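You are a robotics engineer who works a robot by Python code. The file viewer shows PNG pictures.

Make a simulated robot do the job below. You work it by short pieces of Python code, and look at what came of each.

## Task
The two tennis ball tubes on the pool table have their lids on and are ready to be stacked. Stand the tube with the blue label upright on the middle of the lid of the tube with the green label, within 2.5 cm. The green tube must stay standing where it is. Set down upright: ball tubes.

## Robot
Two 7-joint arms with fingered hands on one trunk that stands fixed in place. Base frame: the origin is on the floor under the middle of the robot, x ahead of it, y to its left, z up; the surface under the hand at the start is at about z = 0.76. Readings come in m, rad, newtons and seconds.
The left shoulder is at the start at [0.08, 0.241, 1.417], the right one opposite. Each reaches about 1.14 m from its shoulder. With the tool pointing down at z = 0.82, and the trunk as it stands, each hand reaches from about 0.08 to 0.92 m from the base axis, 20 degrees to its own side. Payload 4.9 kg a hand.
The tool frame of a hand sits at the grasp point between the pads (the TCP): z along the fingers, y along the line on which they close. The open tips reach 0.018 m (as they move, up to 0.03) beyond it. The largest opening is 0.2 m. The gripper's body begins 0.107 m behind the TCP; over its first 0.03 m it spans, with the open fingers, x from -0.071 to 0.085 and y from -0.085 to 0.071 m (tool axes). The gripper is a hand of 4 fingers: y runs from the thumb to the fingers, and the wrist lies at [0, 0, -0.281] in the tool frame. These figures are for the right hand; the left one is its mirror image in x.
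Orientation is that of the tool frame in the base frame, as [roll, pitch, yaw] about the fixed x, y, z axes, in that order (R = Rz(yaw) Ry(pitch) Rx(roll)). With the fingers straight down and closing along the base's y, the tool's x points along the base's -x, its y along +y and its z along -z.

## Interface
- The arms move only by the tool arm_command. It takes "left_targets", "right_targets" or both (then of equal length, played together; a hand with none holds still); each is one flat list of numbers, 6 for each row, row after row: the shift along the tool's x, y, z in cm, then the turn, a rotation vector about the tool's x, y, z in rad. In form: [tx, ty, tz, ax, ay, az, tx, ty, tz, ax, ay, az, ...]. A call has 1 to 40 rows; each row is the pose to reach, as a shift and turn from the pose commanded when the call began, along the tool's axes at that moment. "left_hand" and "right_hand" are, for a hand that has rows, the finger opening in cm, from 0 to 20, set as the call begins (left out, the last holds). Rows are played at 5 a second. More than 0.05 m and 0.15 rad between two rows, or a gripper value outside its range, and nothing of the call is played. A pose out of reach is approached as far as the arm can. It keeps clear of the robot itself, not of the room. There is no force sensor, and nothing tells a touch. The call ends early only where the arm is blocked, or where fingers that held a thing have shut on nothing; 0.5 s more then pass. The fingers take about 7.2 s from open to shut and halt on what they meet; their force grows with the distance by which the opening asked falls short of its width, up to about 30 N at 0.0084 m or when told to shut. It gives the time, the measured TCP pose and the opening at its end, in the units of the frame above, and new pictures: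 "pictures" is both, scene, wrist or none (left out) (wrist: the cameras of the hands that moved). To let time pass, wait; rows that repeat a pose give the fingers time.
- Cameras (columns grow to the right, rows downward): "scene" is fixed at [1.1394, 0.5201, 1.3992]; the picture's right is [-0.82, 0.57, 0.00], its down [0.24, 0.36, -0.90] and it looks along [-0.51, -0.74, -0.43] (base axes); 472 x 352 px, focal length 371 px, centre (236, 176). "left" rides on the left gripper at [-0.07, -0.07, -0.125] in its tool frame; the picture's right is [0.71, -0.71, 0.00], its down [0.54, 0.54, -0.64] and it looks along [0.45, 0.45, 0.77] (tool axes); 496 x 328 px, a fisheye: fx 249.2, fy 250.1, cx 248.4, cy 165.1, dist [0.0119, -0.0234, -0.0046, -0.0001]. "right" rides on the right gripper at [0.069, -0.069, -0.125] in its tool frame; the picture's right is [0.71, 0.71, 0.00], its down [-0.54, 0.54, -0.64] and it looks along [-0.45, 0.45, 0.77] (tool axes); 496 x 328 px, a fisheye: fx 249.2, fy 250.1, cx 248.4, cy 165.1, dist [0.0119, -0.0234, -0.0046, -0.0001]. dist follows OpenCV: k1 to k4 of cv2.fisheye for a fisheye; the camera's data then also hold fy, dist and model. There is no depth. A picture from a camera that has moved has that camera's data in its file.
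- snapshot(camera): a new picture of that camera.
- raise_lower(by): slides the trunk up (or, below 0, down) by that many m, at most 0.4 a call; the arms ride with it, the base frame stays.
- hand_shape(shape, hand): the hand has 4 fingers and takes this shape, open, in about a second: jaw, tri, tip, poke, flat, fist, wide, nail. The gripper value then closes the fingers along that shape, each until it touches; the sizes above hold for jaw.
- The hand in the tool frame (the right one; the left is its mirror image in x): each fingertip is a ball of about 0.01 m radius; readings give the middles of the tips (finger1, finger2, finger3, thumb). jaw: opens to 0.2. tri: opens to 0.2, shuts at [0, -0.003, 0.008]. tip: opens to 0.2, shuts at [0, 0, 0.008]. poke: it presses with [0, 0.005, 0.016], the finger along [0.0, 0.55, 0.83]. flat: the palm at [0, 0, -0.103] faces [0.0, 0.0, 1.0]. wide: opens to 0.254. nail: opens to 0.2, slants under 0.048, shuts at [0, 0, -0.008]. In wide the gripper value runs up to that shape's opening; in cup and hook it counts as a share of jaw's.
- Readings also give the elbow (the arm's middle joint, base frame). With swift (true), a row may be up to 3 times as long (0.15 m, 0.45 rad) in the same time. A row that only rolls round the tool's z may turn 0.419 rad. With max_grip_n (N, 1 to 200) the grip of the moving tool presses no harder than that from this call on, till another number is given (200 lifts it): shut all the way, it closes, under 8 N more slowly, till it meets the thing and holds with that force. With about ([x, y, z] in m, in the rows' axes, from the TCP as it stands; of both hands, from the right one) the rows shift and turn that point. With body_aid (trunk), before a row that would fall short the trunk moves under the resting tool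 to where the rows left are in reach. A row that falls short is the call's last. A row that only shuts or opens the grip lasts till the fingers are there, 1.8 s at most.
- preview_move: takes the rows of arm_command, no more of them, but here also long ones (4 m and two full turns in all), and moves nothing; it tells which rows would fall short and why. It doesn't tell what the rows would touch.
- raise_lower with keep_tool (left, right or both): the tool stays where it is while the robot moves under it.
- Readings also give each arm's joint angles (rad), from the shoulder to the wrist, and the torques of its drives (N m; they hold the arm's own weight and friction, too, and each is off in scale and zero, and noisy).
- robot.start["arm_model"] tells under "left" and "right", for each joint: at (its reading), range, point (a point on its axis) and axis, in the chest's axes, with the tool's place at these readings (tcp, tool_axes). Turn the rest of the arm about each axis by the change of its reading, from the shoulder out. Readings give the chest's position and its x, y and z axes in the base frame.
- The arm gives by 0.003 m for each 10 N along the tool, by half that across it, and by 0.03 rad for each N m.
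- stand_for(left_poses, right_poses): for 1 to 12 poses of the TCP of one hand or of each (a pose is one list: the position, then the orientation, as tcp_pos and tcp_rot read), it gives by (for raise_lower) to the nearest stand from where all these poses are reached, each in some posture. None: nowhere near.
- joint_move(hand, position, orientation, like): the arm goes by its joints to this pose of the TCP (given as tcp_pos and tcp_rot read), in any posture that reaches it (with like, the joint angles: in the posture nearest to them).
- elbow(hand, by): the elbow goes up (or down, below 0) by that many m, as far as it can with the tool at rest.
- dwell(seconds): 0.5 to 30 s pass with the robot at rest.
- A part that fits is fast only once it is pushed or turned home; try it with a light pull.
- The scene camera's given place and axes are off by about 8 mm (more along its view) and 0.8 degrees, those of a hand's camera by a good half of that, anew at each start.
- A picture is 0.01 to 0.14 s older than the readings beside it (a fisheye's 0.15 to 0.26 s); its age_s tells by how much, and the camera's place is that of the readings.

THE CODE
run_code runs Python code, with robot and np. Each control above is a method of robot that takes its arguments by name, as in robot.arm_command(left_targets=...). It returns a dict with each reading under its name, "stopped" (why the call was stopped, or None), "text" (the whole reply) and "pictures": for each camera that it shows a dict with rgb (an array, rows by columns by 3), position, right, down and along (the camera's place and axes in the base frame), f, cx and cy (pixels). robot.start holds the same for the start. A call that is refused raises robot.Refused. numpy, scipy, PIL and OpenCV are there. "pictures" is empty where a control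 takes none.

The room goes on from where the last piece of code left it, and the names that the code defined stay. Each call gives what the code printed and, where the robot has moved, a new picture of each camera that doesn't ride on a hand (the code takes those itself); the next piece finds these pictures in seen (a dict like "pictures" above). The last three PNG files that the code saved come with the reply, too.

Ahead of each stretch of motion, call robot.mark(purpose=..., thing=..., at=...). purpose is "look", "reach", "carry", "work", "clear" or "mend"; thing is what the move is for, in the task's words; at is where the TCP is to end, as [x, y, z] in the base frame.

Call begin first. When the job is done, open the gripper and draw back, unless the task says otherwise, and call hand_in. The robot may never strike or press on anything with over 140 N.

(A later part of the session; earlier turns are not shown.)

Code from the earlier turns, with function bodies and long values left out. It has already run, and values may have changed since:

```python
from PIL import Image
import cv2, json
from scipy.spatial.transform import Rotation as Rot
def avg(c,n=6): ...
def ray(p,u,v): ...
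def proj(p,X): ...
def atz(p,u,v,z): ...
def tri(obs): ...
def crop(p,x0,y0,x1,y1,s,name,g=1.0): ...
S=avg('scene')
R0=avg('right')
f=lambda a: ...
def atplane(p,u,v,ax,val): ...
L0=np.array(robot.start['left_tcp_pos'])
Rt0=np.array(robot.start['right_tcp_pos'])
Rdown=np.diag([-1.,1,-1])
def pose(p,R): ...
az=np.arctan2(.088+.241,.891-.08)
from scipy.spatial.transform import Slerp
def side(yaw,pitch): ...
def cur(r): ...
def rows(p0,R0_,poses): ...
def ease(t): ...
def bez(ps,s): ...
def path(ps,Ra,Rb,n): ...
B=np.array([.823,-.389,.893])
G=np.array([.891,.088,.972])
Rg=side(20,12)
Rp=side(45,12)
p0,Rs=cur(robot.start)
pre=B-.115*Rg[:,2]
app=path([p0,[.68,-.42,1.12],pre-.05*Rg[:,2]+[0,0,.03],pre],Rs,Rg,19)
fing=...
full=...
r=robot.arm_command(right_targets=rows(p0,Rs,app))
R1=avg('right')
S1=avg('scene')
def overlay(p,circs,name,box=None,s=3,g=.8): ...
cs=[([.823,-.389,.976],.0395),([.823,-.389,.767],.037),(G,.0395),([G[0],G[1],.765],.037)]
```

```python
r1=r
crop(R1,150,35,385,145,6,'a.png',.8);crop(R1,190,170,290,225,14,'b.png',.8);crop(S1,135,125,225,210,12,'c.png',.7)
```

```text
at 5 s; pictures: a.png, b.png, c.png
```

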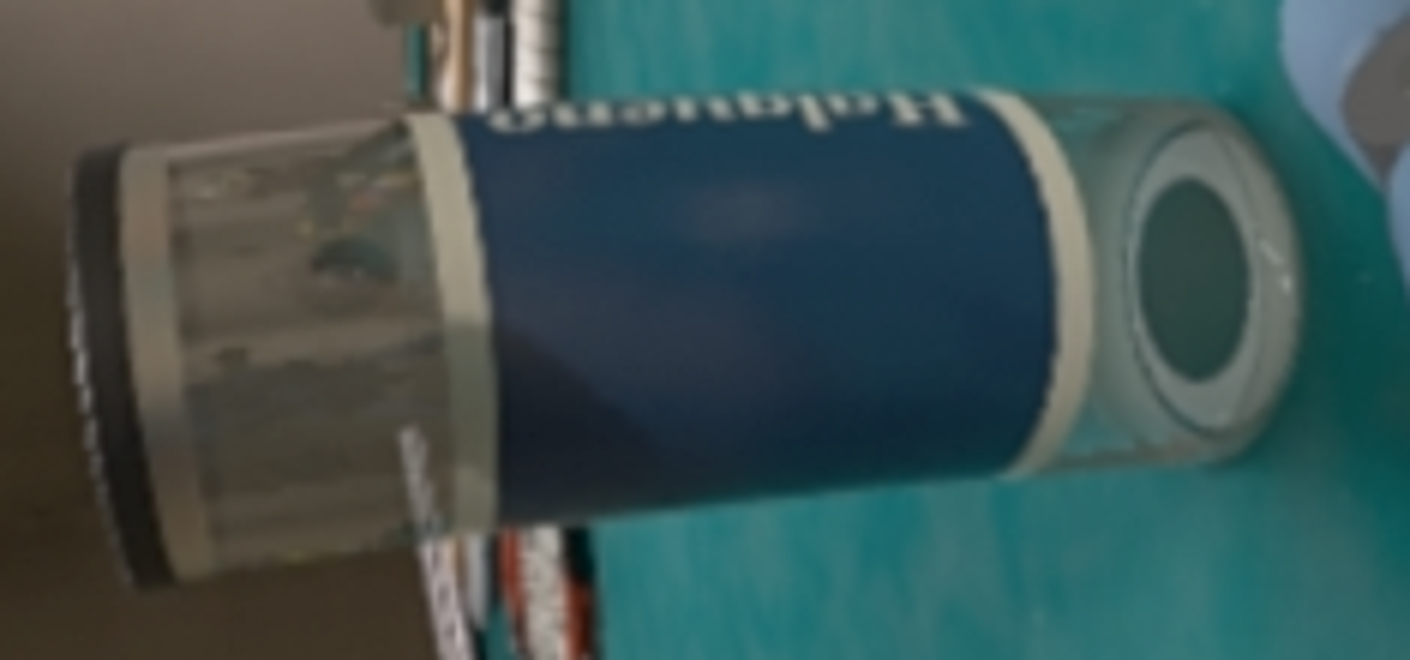

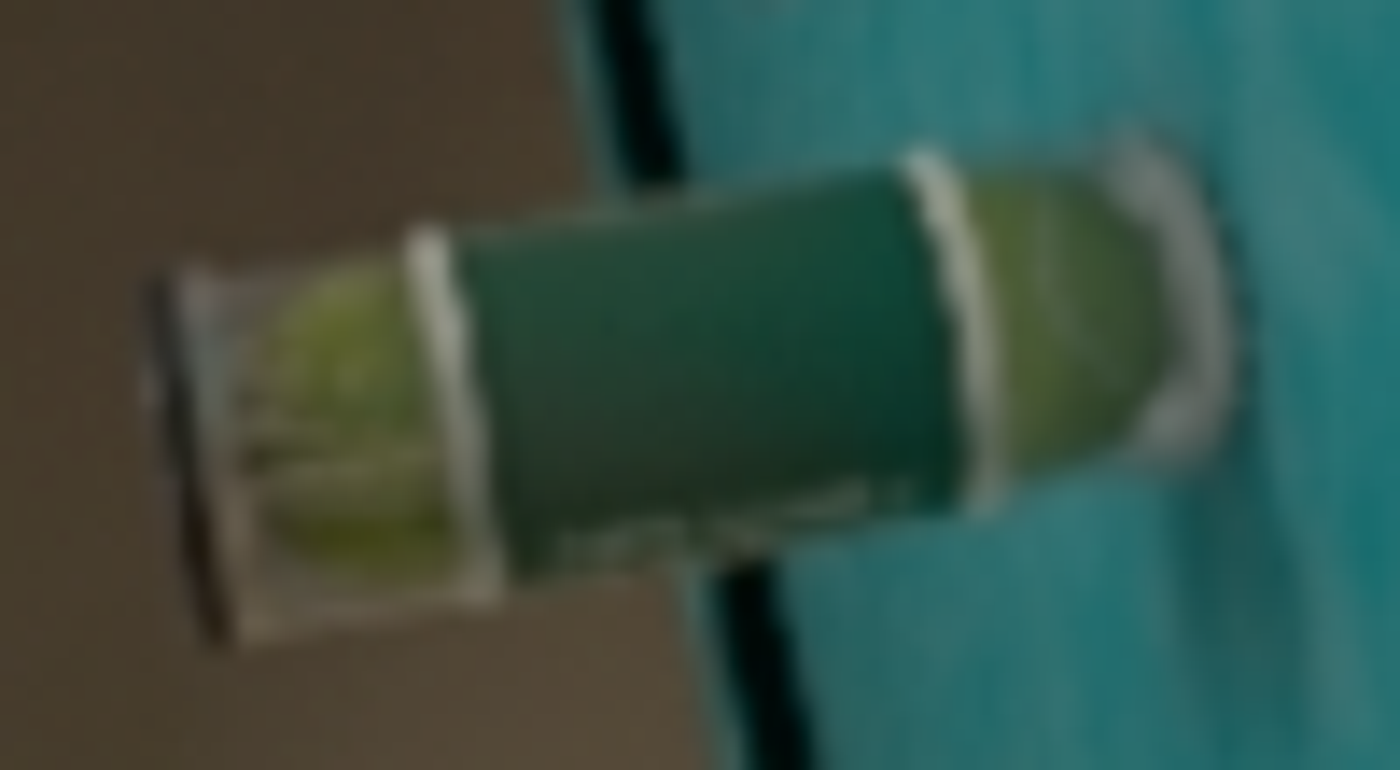

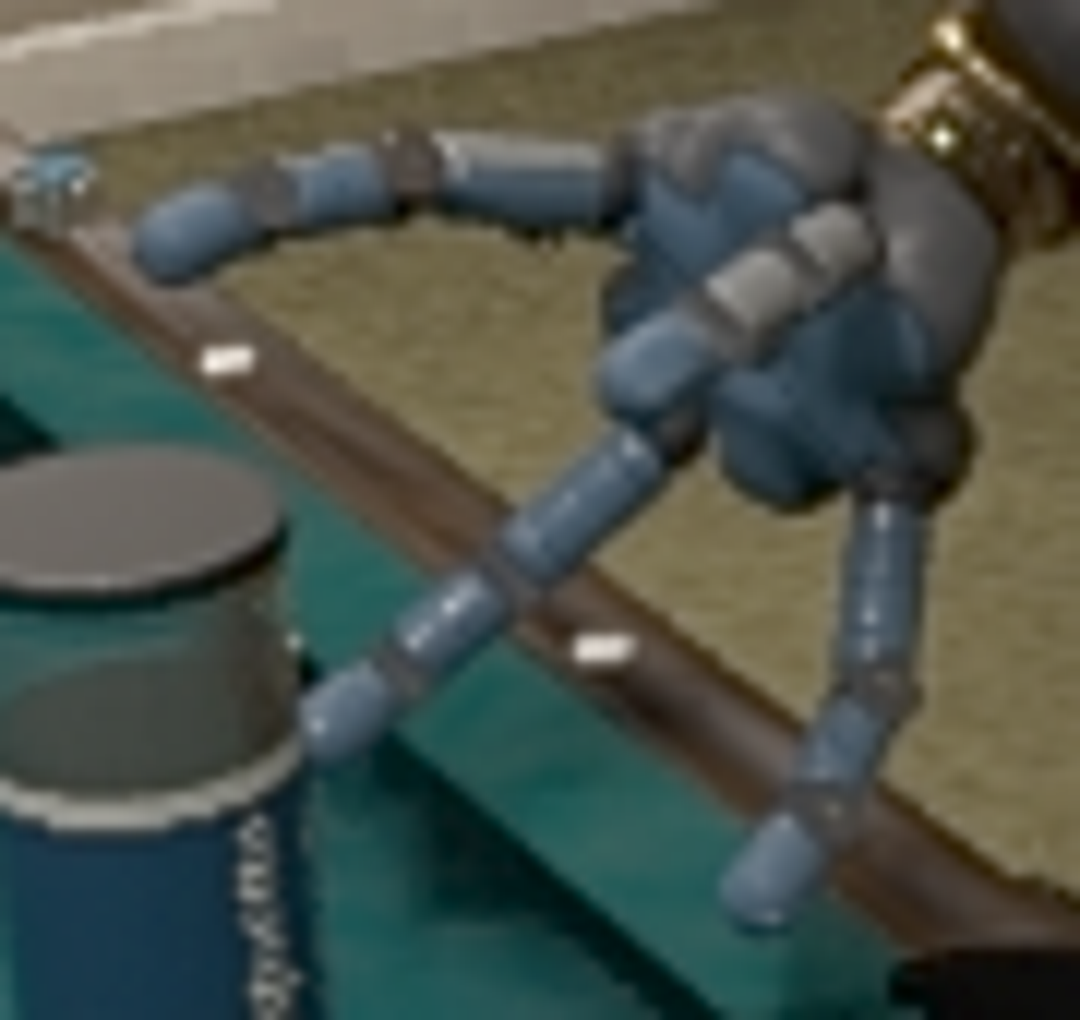

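```python
from scipy.optimize import least_squares
def cp(x0,y0,s,pts): return np.array([[x0+u/s-.5,y0+v/s-.5] for u,v in pts])
def adj(p,d):
    q=dict(p);M=np.stack([p['right'],p['down'],p['along']],1)
    q['position']=p['position']+M@d[:3];M=M@Rot.from_rotvec(d[3:]).as_matrix()
    q['right'],q['down'],q['along']=M.T;return q
T=np.linspace(0,2*np.pi,361);CIRC=np.stack([np.cos(T),np.sin(T),0*T],1)
def cdist(p,c,rad,pts,Rm=np.eye(3)):
    U=proj(p,np.array(c)+rad*CIRC@Rm.T);a=U[:-1];d=U[1:]-a;o=[]
    for q in pts:
        t=np.clip(((q-a)*d).sum(1)/(d*d).sum(1),0,1);e=q-a-t[:,None]*d;i=np.argmin((e*e).sum(1))
        o.append(np.linalg.norm(e[i])*np.sign(d[i,0]*e[i,1]-d[i,1]*e[i,0]))
    return o
def tips(r,h): return np.array(r[h+'_tcp_pos'])+np.array(r[h+'_fingertips'])@Rot.from_euler('xyz',r[h+'_tcp_rot']).as_matrix().T
TIP=[(S,'s',tips(robot.start,'right'),cp(0,0,3,[(410,131),(479,111),(597,134),(641,114)]),1),
 (S,'s',tips(robot.start,'left'),cp(0,0,3,[(798,275),(1203,288),(1136,214)]),1.5),
 (S,'s',tips(r1,'right'),cp(135,125,12,[(172,243),(643,378),(340,724),(762,890)]),.8),
 (R1,'r',tips(r1,'right'),cp(0,0,3,[(350,130),(1136,122),(495,654),(998,650)]),2.5)]
ED=[(S,'s','b','lid',cp(110,150,10,[(199,195),(260,137),(360,118),(450,133),(489,172),(440,222),(330,243),(240,232)])),
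 (S,'s','b','up',cp(110,150,10,[(260,425),(345,445),(440,430),(490,398)])),
 (S,'s','b','lo',cp(110,150,10,[(300,715),(385,735),(470,718),(520,685)])),
 (S,'s','b','base',cp(110,150,10,[(340,878),(410,893),(490,878)])),
 (S,'s','g','lid',cp(175,250,10,[(170,280),(250,158),(410,107),(560,148),(640,265),(560,382),(390,430),(250,395)])),
 (S,'s','g','up',cp(175,250,10,[(260,660),(400,704),(540,670)])),
 (R0,'r','b','lid',cp(165,35,6,[(122,358),(160,280),(240,252),(320,282),(356,360),(322,437),(240,468),(155,436)])),
 (R0,'r','b','base',cp(165,35,6,[(300,98),(365,122),(250,112)])),
 (R0,'r','g','lid',cp(165,35,6,[(829,1095),(860,1055),(920,1040),(885,1134),(845,1124)])),
 (R0,'r','g','base',cp(165,35,6,[(840,768),(795,786),(880,780)])),
 (R0,'r','g','up',cp(165,35,6,[(830,970),(890,950),(925,955)])),
 (R1,'r','b','lid',cp(150,35,6,[(76,155),(67,270),(78,400),(102,510),(130,588)])),
 (R1,'r','b','up',cp(150,35,6,[(452,113),(480,220),(497,340),(501,450),(495,527)])),
 (R1,'r','b','lo',cp(150,35,6,[(962,90),(1030,155),(1057,280),(1045,400),(995,476)])),
 (R1,'r','b','base',cp(150,35,6,[(1270,160),(1303,290),(1275,410)])),
 (R1,'r','g','lid',cp(190,170,14,[(143,268),(155,460),(205,648)])),
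 (R1,'r','g','up',cp(190,170,14,[(447,230),(487,410),(503,592)])),
 (R1,'r','g','lo',cp(190,170,14,[(893,160),(950,330),(955,512)])),
 (R1,'r','g','base',cp(190,170,14,[(1200,195),(1238,320),(1225,420)]))]
def res(x):
    D={'s':x[:6],'r':x[6:12]};xy={'b':x[12:14],'g':x[14:16]}
    zz=dict(lid=x[16],up=x[17],lo=x[18],base=x[19]);rr=dict(lid=x[20],up=x[21],lo=x[21],base=x[21]-.002)
    o=list(x[:3]/.007)+list(x[3:6]/.01)+list(x[6:9]/.004)+list(x[9:12]/.006)
    for p,c,X,pts,sg in TIP:
        U=proj(adj(p,D[c]),X)
        for q in pts: e=U-q;o+=list(e[np.argmin((e*e).sum(1))]/sg)
    for p,c,t,k,pts in ED: o+=list(np.array(cdist(adj(p,D[c]),[*xy[t],zz[k]],rr[k],pts))/.6)
    return np.array(o)
x0=np.r_[np.zeros(12),.824,-.388,.895,.088,.972,.91,.81,.77,.0395,.0375]
sol=least_squares(res,x0,x_scale=.005,loss='soft_l1');X=sol.x
np.set_printoptions(suppress=True,precision=4,linewidth=150)
print(X[:6],X[6:12],X[12:],sep='\n');print(sol.fun.round(1));print(np.sqrt(np.diag(np.linalg.inv(sol.jac.T@sol.jac)))[12:])
def rings(X): return [([*xy,z],rad) for xy in (X[12:14],X[14:16]) for z,rad in [(X[16],X[20]),(X[17],X[21]),(X[18],X[21]),(X[19],X[21]-.002)]]
overlay(adj(R1,X[6:12]),rings(X),'a.png',(140,30,390,230),5);overlay(adj(S,X[:6]),rings(X),'b.png',(110,150,270,352),5);overlay(adj(R0,X[6:12]),rings(X),'c.png',(165,35,350,235),5)
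```

```text
[-0.0049  0.0018 -0.006  -0.008   0.0022  0.0101]
[-0.0006 -0.0012 -0.0027 -0.0128  0.0044  0.0104]
[ 0.8279 -0.3841  0.9003  0.0997  0.9746  0.9118  0.8169  0.7616  0.0395  0.0375]
[-0.7  0.3 -0.9 -0.8  0.2  1.  -0.1 -0.3 -0.7 -2.1  0.7  1.7  0.8 -0.4  0.4  0.1 -0.6 -0.5 -0.  -0.8 -0.5  0.2  0.   0.8  0.4 -0.3  0.4  0.5 -0.8
  0.5 -1.2  0.5 -0.1 -0.6 -2.1  0.8  0.9  0.6 -0.3  0.  -0.7 -0.1  0.1  0.7  0.4 -0.7 -0.6  0.8  0.5  0.2 -0.4  0.1  0.4 -0.3 -0.3 -0.3 -0.4 -0.8
 -0.2  0.1  0.4 -0.1 -0.5  0.3 -0.8  0.2  0.   0.2 -0.1 -0.1 -0.2 -0.1  0.2 -0.6 -0.   0.5 -0.2 -0.3  0.7  1.5 -0.2  0.4  1.5 -0.3  0.4 -0.  -0.2
 -0.5 -0.3 -0.4 -0.2  0.9  0.   0.   1.1 -0.2 -1.  -0.2  0.2 -0.1 -0.3  0.3 -0.2  0.  -0.2  0.7  0.2 -0.1  0.3 -0.1 -0.3  0.3 -0.3 -0.8 -0.1  0.3
  0.6  0.1 -0.  -0.9 -0.2  0.   1.2 -0.5]
[0.0008 0.0011 0.001  0.0016 0.0008 0.0008 0.001  0.0011 0.0003 0.0004]
at 5 s; pictures: a.png, b.png, c.png
```

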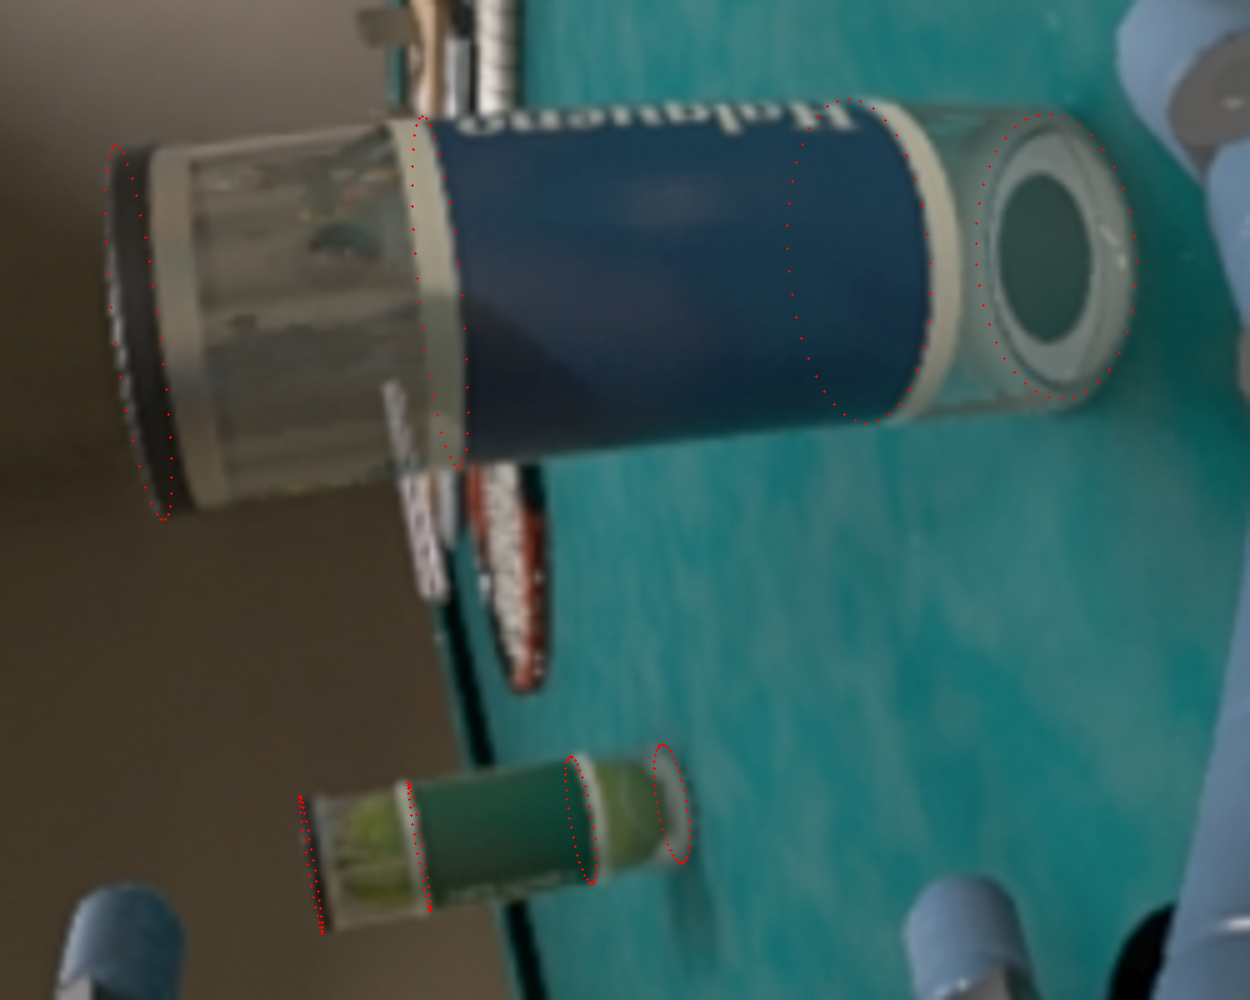

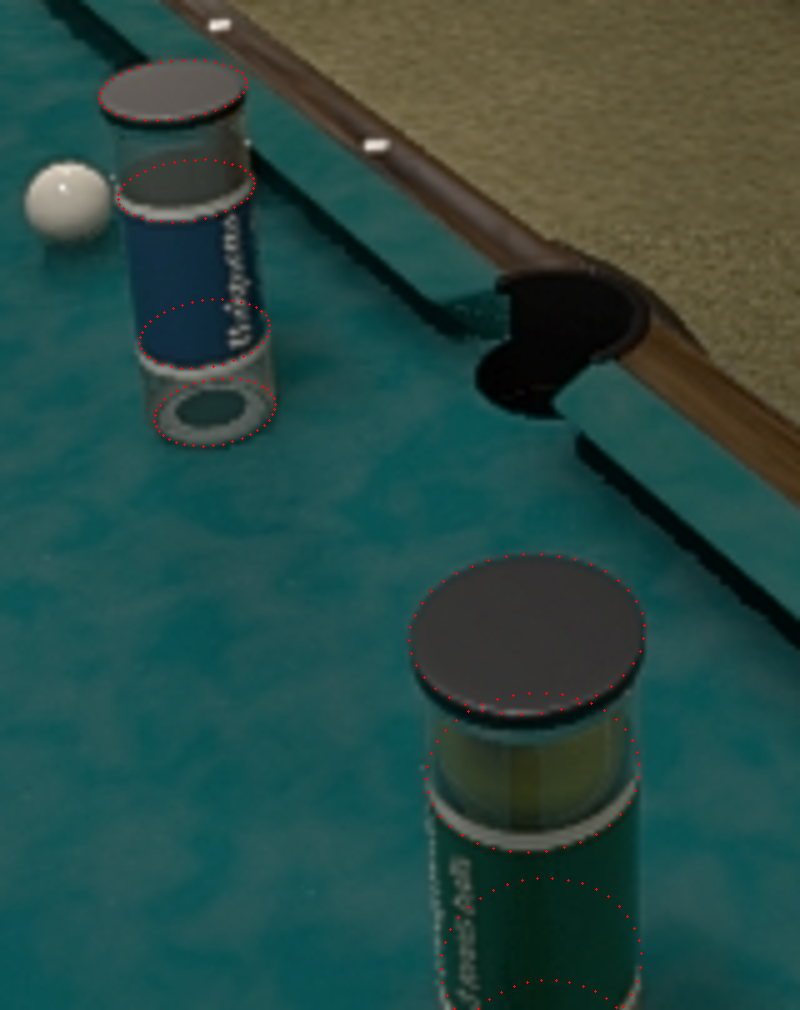

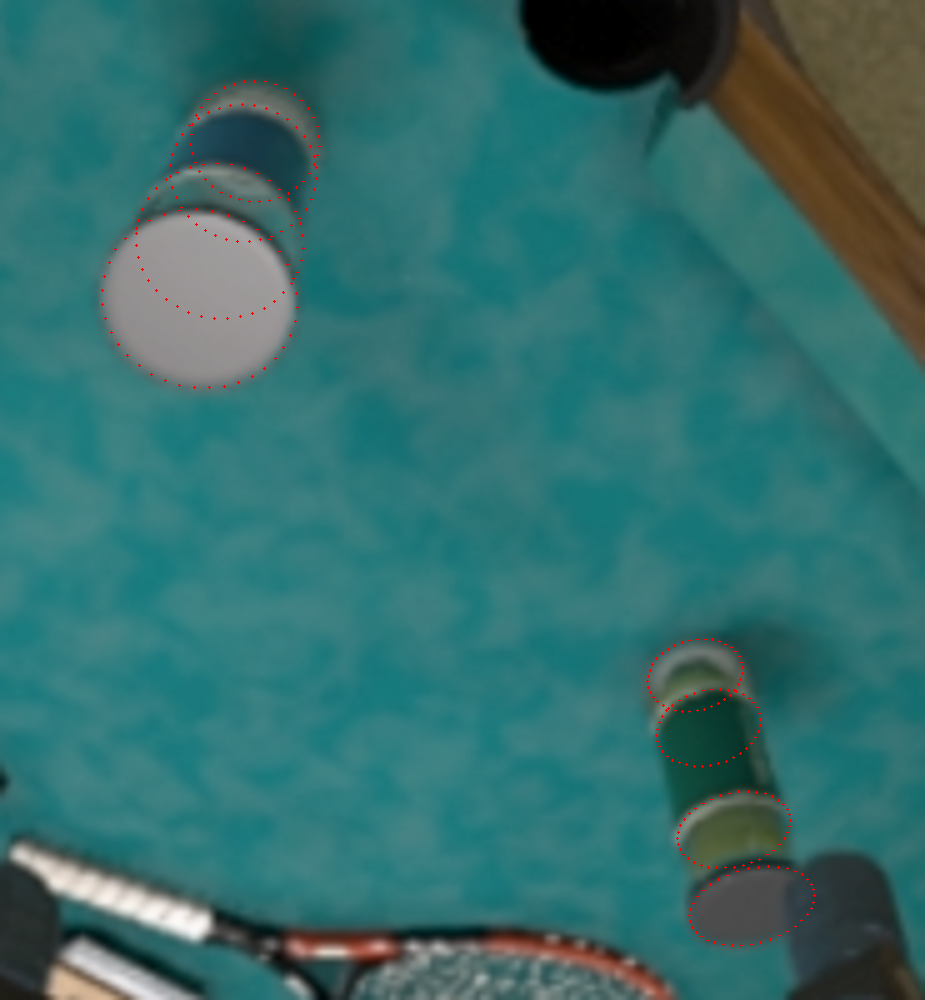

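```python
DS,DR=X[:6].copy(),X[6:12].copy()
B=np.array([X[12],X[13],.889])+.002*Rg[:,2];G=np.array([X[14],X[15],X[16]])
robot.mark(purpose='reach',thing='tube with the blue label',at=B.tolist())
pc,Rc=cur(r)
r=robot.arm_command(right_targets=rows(pc,Rc,path([pc,B-.06*Rg[:,2],B],Rc,Rg,8)),right_hand=16.5)
def show(r):
    for k in ['stopped','time_s','right_tcp_pos','right_tcp_rot','right_grip_width','right_fingertips','right_joint torques','right_elbow','left_tcp_pos']: print(k,r[k])
show(r);print(B,Rot.from_matrix(cur(r)[1]@Rg.T).as_rotvec())
r2=r;R2=avg('right');S2=avg('scene')
overlay(adj(R2,DR),rings(X),'a.png');overlay(adj(S2,DS),rings(X),'b.png',(100,130,230,250),8)
```

```text
stopped None
time_s 6.8
right_tcp_pos [0.8303, -0.3821, 0.8892]
right_tcp_rot [-1.86, 0.76, -1.426]
right_grip_width 0.1647
right_fingertips [[0.0922, 0.0005, 0.0084], [0.0, 0.092, 0.0071], [-0.0913, 0.0, 0.0079], [-0.0002, -0.0916, 0.0077]]
right_joint torques [-2.36, 22.58, 13.31, 6.77, 0.03, 2.1, 0.22]
right_elbow [0.189, -0.5487, 1.1064]
left_tcp_pos [0.7515, 0.1728, 1.3018]
[ 0.8297 -0.3835  0.8886] [-0.0034 -0.0026 -0.0012]
at 7 s; pictures: scene, a.png, b.png
```

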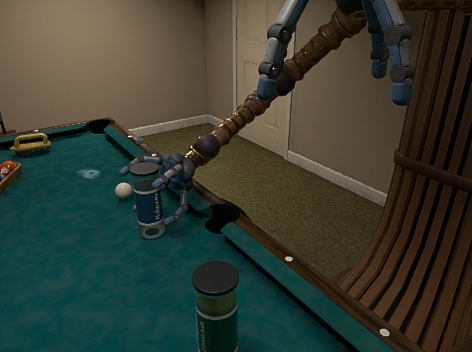

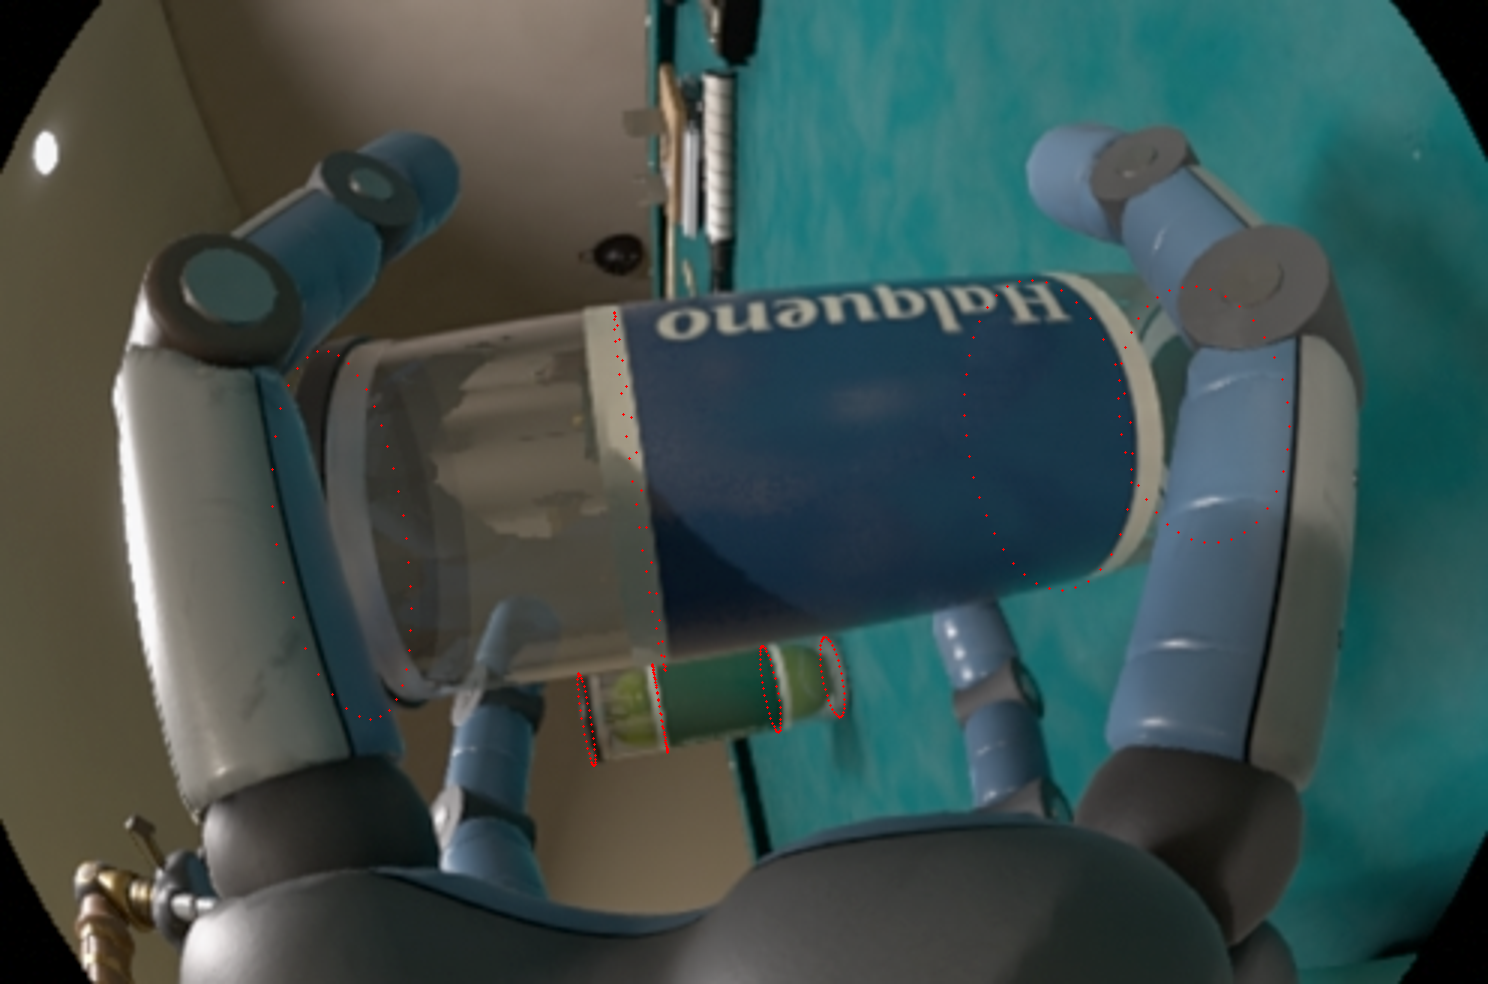

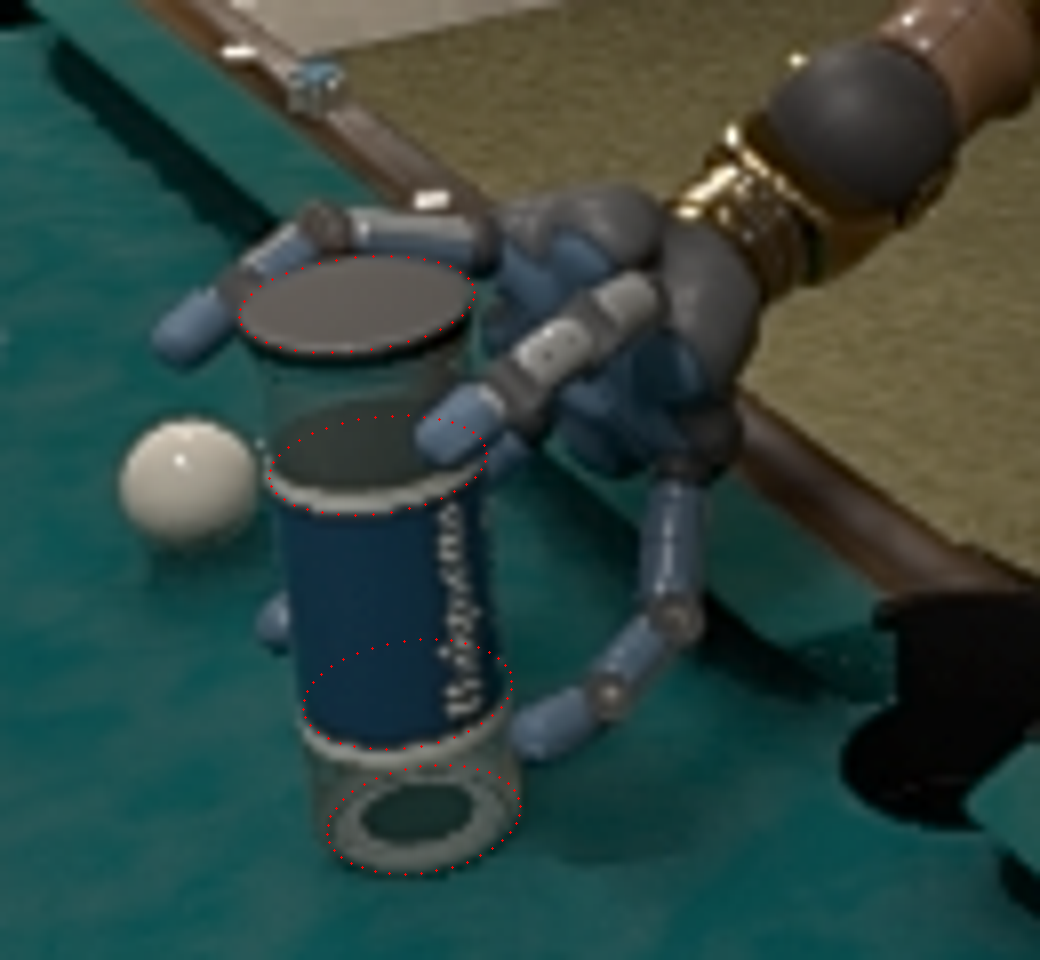

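```python
r=robot.arm_command(right_targets=[0.]*12,right_hand=9.5,max_grip_n=10)
show(r)
r3=r;R3=avg('right');S3=avg('scene')
overlay(adj(R3,DR),rings(X),'a.png');overlay(adj(S3,DS),rings(X),'b.png',(100,130,230,250),8)
```

```text
stopped None
time_s 9.3
right_tcp_pos [0.8304, -0.3808, 0.8895]
right_tcp_rot [-1.858, 0.76, -1.426]
right_grip_width 0.0973
right_fingertips [[0.0608, -0.0015, 0.0092], [-0.0008, 0.0624, 0.0087], [-0.0576, -0.0001, 0.0089], [0.0001, -0.0571, 0.0076]]
right_joint torques [-2.51, 22.26, 12.75, 5.48, 0.23, 1.81, 0.12]
right_elbow [0.1884, -0.5473, 1.1065]
left_tcp_pos [0.7514, 0.1731, 1.3016]
at 9 s; pictures: scene, a.png, b.png
```

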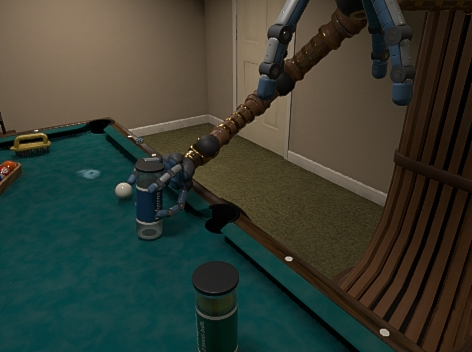

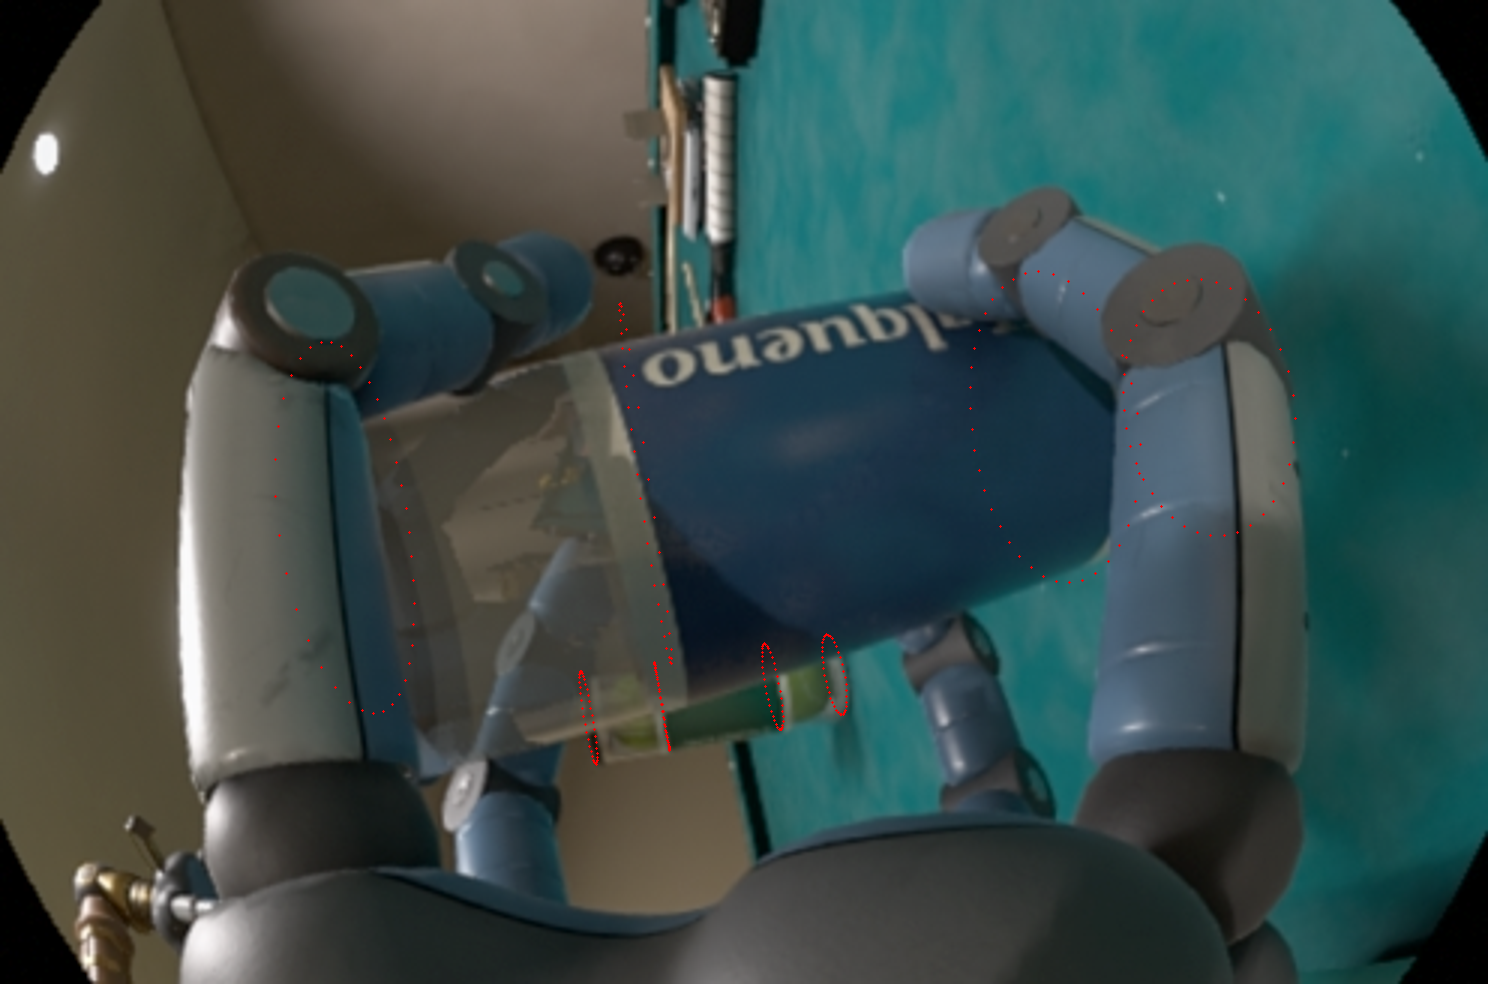

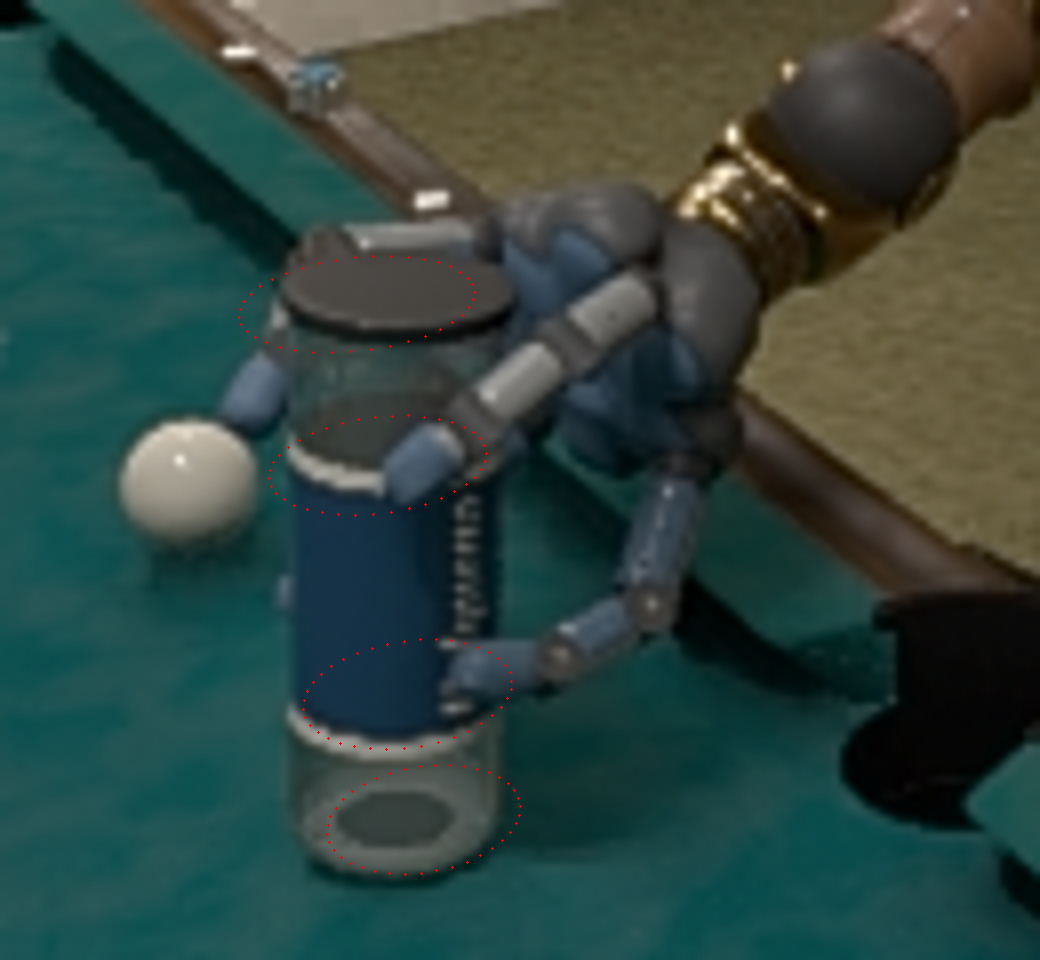

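```python
def sdist(p,c,a,rad,pts):
    o=[]
    for u,v in pts:
        d=ray(p,u,v);n=np.cross(d,a);n/=np.linalg.norm(n);w=np.array(c)-p['position']
        o.append((abs(w@n)-rad)/np.linalg.norm(w)*p['f'])
    return o
ED+= [(R2,'r','b','up',cp(0,0,3,[(622,315),(636,400),(648,490),(660,580),(666,655)])),
      (R2,'r','b','lo',cp(0,0,3,[(1060,278),(1110,325),(1137,430),(1128,520),(1098,572)])),
      (R2,'r','g','lid',cp(0,0,3,[(582,676),(594,766)])),(R2,'r','g','base',cp(0,0,3,[(847,680)]))]
SIL=[(R2,cp(0,0,3,[(660,300),(780,286),(900,278),(1020,274),(700,656),(800,638),(900,617),(1040,586)])),
     (R1,cp(150,35,6,[(540,107),(700,97),(880,90),(550,524),(750,503),(950,481)]))]
TIP+=[(S,'s',tips(r2,'right'),cp(100,130,8,[(178,340),(443,436),(535,737)]),.8),(R2,'r',tips(r2,'right'),cp(0,0,3,[(415,176),(1073,170)]),2.5)]
def res2(x):
    o=list(res(x))
    for p,pts in SIL:o+=list(np.array(sdist(adj(p,x[6:12]),[x[12],x[13],.87],np.array([0,0,1.]),x[21],pts))/.6)
    return np.array(o)
sol=least_squares(res2,X,x_scale=.005,loss='soft_l1');X=sol.x;print(X[:6],X[6:12],X[12:],np.abs(sol.fun).max(),sep='\n')
DS,DR=X[:6].copy(),X[6:12].copy();G=X[14:17].copy()
HH=dict(lid=X[16]-X[19],up=X[17]-X[19],lo=X[18]-X[19],base=0);RR=dict(lid=X[20],up=X[21],lo=X[21],base=X[21]-.002)
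def fit_tube(obs,y0):
    def rs(y):
        M=Rot.from_rotvec([y[3],y[4],0]).as_matrix();o=[]
        for p,k,pts in obs:
            o+= sdist(p,y[:3]+.1*M[:,2],M[:,2],RR['up'],pts) if k=='sil' else cdist(p,y[:3]+HH[k]*M[:,2],RR[k],pts,M)
        return np.array(o)/.6
    s=least_squares(rs,y0,x_scale=.005,loss='soft_l1');print('res',s.fun.round(1));return s.x[:3],Rot.from_rotvec([*s.x[3:],0]).as_matrix()[:,2]
s3,q3=adj(S3,DS),adj(R3,DR)
inhand=[('up',cp(0,0,3,[(604,360),(630,440),(660,540),(680,640),(687,695)])),('sil',cp(0,0,3,[(640,342),(760,316),(880,295),(720,688),(850,645),(1000,592)]))]
b3,a3=fit_tube([(s3,'lid',cp(100,130,8,[(282,285),(330,252),(400,244),(470,256),(516,288),(470,320),(400,329),(320,315)])),
 (s3,'up',cp(100,130,8,[(310,477),(370,494)])),(s3,'lo',cp(100,130,8,[(310,721),(395,741),(470,727)])),(s3,'base',cp(100,130,8,[(330,860),(395,875),(460,860)]))]+[(q3,k,p) for k,p in inhand],np.r_[.84,-.38,.765,0,-.1])
pc,Rc=cur(r3)
print(b3,a3,np.degrees(np.arccos(a3[2])))
for t in tips(r3,'right'):
    w=t-b3;h=w@a3;w=w-h*a3;print('h',round(h,4),'dist',np.linalg.norm(w).round(4),'tip beyond axis',(w@Rc[:,2]).round(4))
```

```text
[-0.0065  0.0017 -0.0067 -0.0079  0.0047  0.0095]
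[-0.0016  0.0029 -0.0051 -0.0056  0.007   0.0168]
[ 0.8264 -0.3841  0.9005  0.1001  0.9752  0.9122  0.8154  0.7602  0.0397  0.0377]
2.8060026666515268
res [ 1.   0.6  0.5 -0.5 -1.5 -0.1  0.5  0.3  0.1 -0.2 -0.2 -1.3 -1.6 -0.9 -1.  -1.8  0.3 -0.5  1.2 -0.2  0.2 -1.2 -0.3 -0.4  0.2 -0.6 -0.8]
[ 0.837  -0.3758  0.7653] [-0.1208 -0.0142  0.9926] 6.986384078222456
h 0.0805 dist 0.049 tip beyond axis 0.0017
h 0.0812 dist 0.0399 tip beyond axis 0.0014
h 0.1609 dist 0.0442 tip beyond axis 0.0271
h 0.159 dist 0.0543 tip beyond axis 0.0252
at 9 s; pictures: none, as the robot has not moved
```

```python
bt=Rc.T@(b3-pc);print('base in tool',bt)
Rp=side(40,19);Rm=side(31,19)
place=G-Rp@bt;print(place)
mid=np.array([.865,-.16,1.135])
pl=path([pc,pc+[0,0,.17],[.845,-.30,1.13],mid],Rc,Rm,19)
print(robot.preview_move(right_targets=rows(pc,Rc,pl+[(place+[0,0,.03],Rp),(place,Rp)]))['text'])
robot.mark(purpose='carry',thing='tube with the blue label',at=place.tolist())
r=robot.arm_command(right_targets=rows(pc,Rc,pl));show(r)
r4=r;R4=avg('right');S4=avg('scene')
pc,Rc=cur(r);bb=pc+Rc@bt
rg=rings(X)[4:]+[(bb+[0,0,HH[k]],RR[k]) for k in HH]
overlay(adj(R4,DR),rg,'a.png');overlay(adj(S4,DS),rg,'b.png',(80,50,260,220),6)
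```

```text
base in tool [0.0827 0.0869 0.0332]
[0.9082 0.1027 1.0995]
every row is in reach
right fingertips at the last pose, as now bent (base frame): [[0.931, 0.065, 1.057], [0.874, 0.132, 1.056], [0.897, 0.147, 1.136], [0.948, 0.084, 1.135]]
stopped None
time_s 13.7
right_tcp_pos [0.8645, -0.1625, 1.1339]
right_tcp_rot [-2.027, 0.734, -1.349]
right_grip_width 0.0966
right_fingertips [[0.0589, -0.0003, 0.0085], [-0.0011, 0.0583, 0.0085], [-0.0576, -0.0001, 0.0089], [0.0001, -0.0571, 0.0076]]
right_joint torques [-2.67, 25.9, 18.13, 3.81, -0.58, 1.92, 0.08]
right_elbow [0.328, -0.5759, 1.2489]
left_tcp_pos [0.7513, 0.1726, 1.3015]
at 14 s; pictures: scene, a.png, b.png
```

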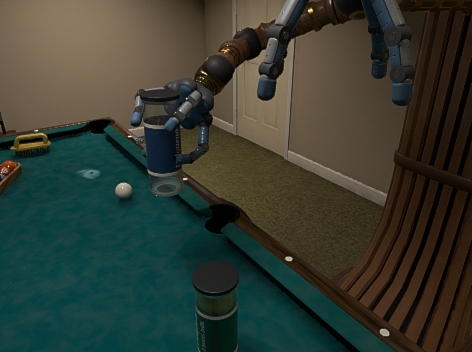

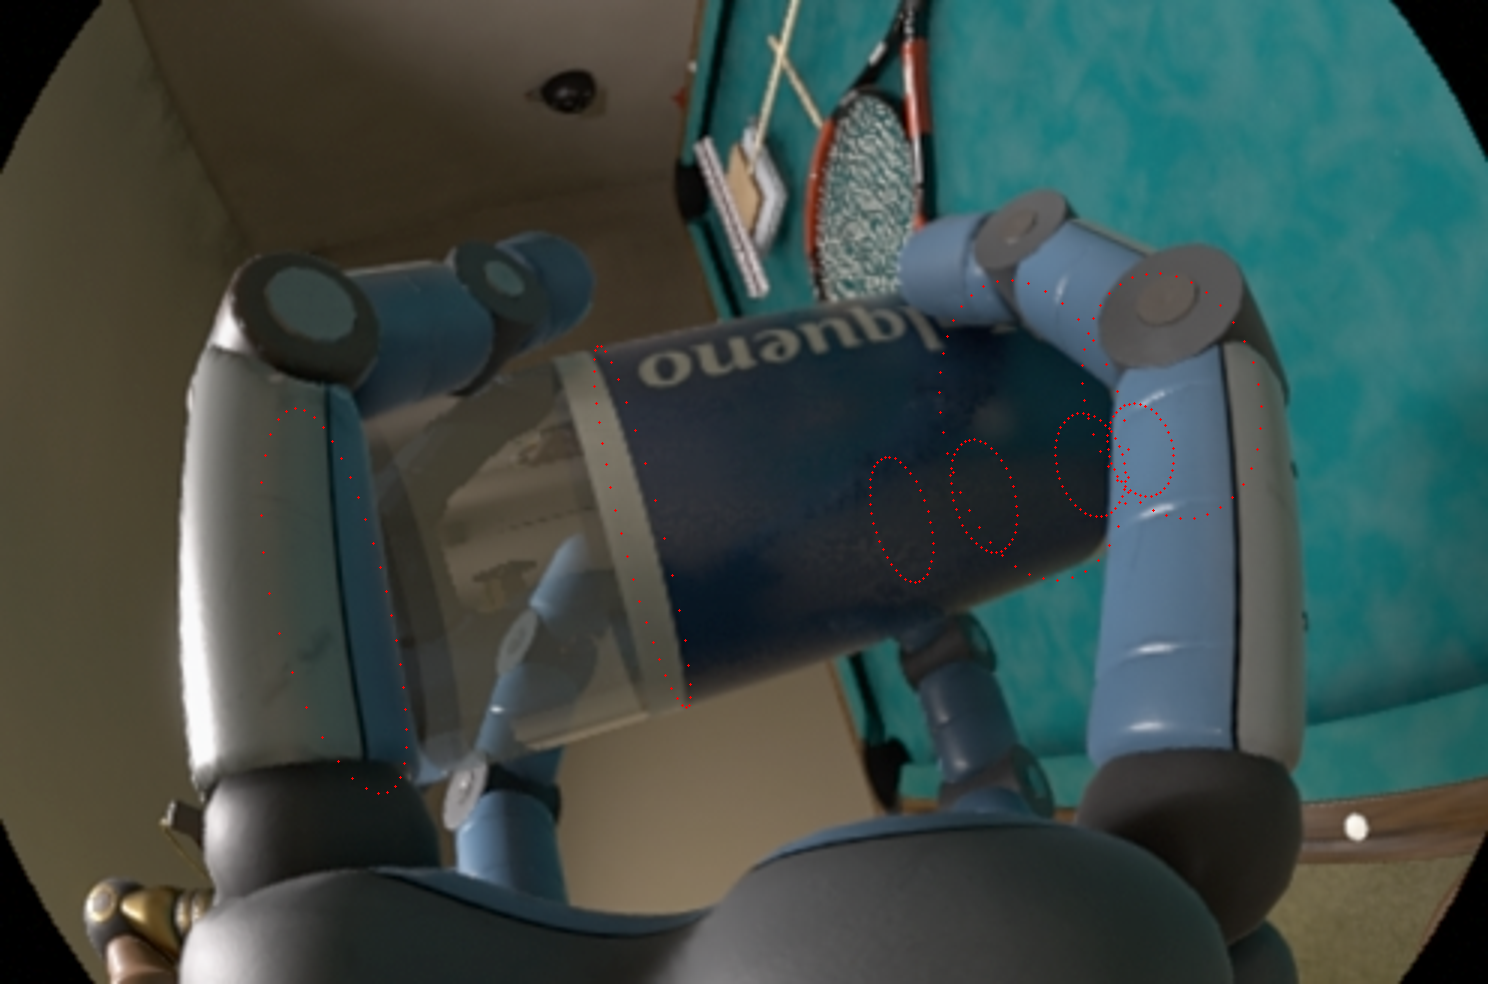

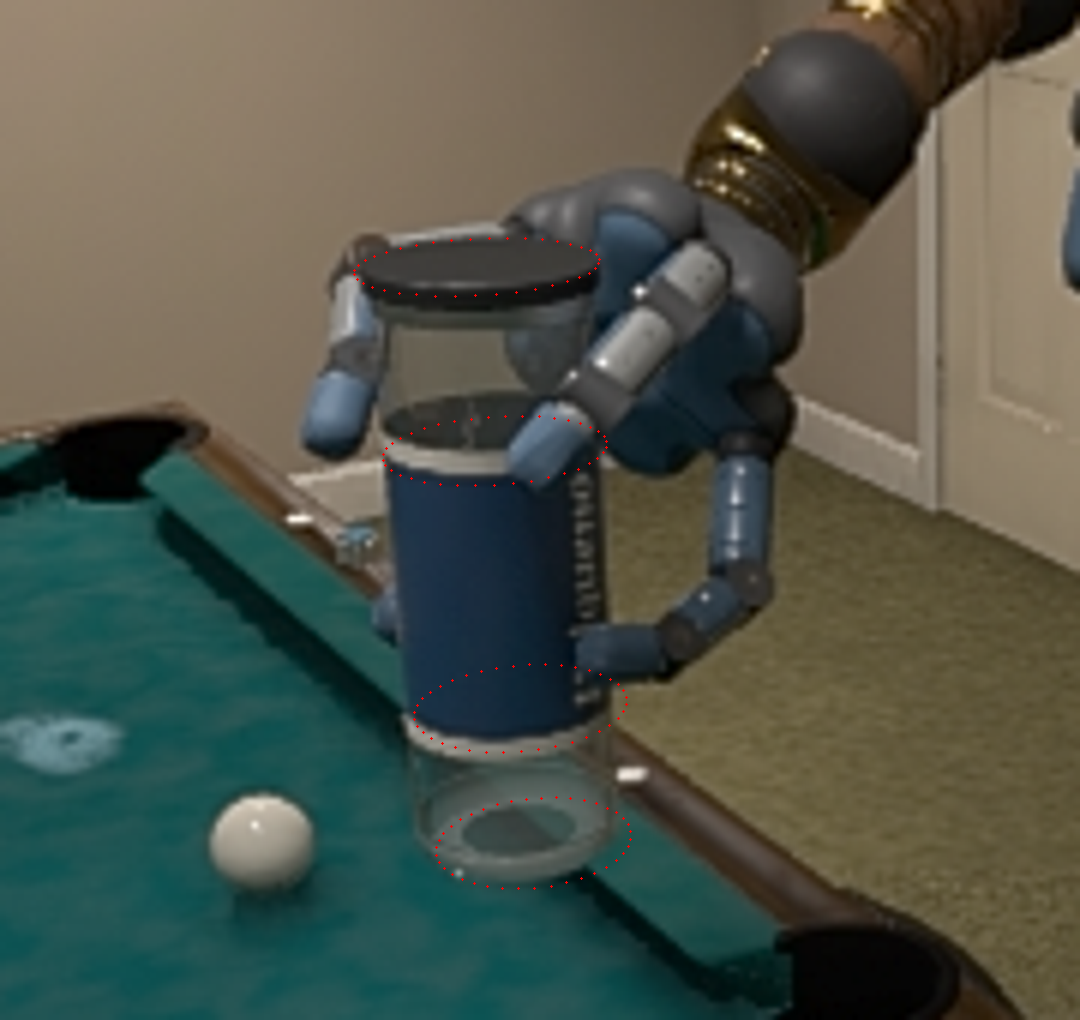

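```python
s4,q4=adj(S4,DS),adj(R4,DR)
print((proj(s4,tips(r4,'right'))-[80,50]+.5)*6);print((proj(q4,tips(r4,'right'))+.5)*3)
inhand=[('up',cp(0,0,3,[(595,355),(620,425),(652,530),(678,635),(687,700)])),('sil',cp(0,0,3,[(640,341),(760,316),(880,296),(720,693),(830,658),(1020,585)]))]
b4,a4=fit_tube([(s4,'lid',cp(80,50,6,[(359,270),(410,247),(480,238),(550,242),(599,261),(550,287),(480,295),(400,291)])),
 (s4,'up',cp(80,50,6,[(410,466),(480,476)])),(s4,'lo',cp(80,50,6,[(425,724),(500,739),(570,730)])),(s4,'base',cp(80,50,6,[(455,875),(520,884),(580,868)])),(s4,'sil',cp(80,50,6,[(390,520),(403,680),(603,520),(607,600)]))]+[(q4,k,p) for k,p in inhand],np.r_[bb,0,0])
print(b4,bb,a4,np.degrees(np.arccos(a4[2])),Rc.T@(b4-pc))
lat=Rc@np.array([-1,1,0])/2**.5;fw=np.cross(lat,a4)
for t in tips(r4,'right'):
    w=t-b4;print('h',round(w@a4,4),'lat',(w@lat).round(4),'fwd',(w@fw).round(4)*1)
crop(S4,125,85,220,205,9,'a.png',.7)
```

```text
[[406.2564 620.8437]
 [603.8444 654.8804]
 [538.0619 466.6961]
 [337.0319 435.6664]]
[[952.5914 271.8523]
 [900.5772 567.1656]
 [596.1559 568.0077]
 [546.3574 285.2172]]
res [ 0.1 -1.1 -0.6 -0.9 -1.6  0.4  0.9  1.1 -2.1 -1.9 -2.8 -3.4 -3.1 -1.1 -1.3 -2.4 -0.2  0.5 -2.5 -2.5  0.9 -0.8 -0.1  0.4  0.6 -1.  -0.9 -1.8 -1.
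 -0.2 -1.5]
[ 0.8599 -0.163   1.0111] [ 0.8561 -0.1637  1.0097] [-0.0221  0.0064  0.9997] 1.3198232878844762 [0.0818 0.0842 0.0362]
h 0.08 lat -0.0435 fwd -0.0001
h 0.0826 lat 0.0403 fwd 0.0003
h 0.1587 lat 0.039 fwd 0.0284
h 0.1572 lat -0.0421 fwd 0.027
at 14 s; pictures: a.png
```

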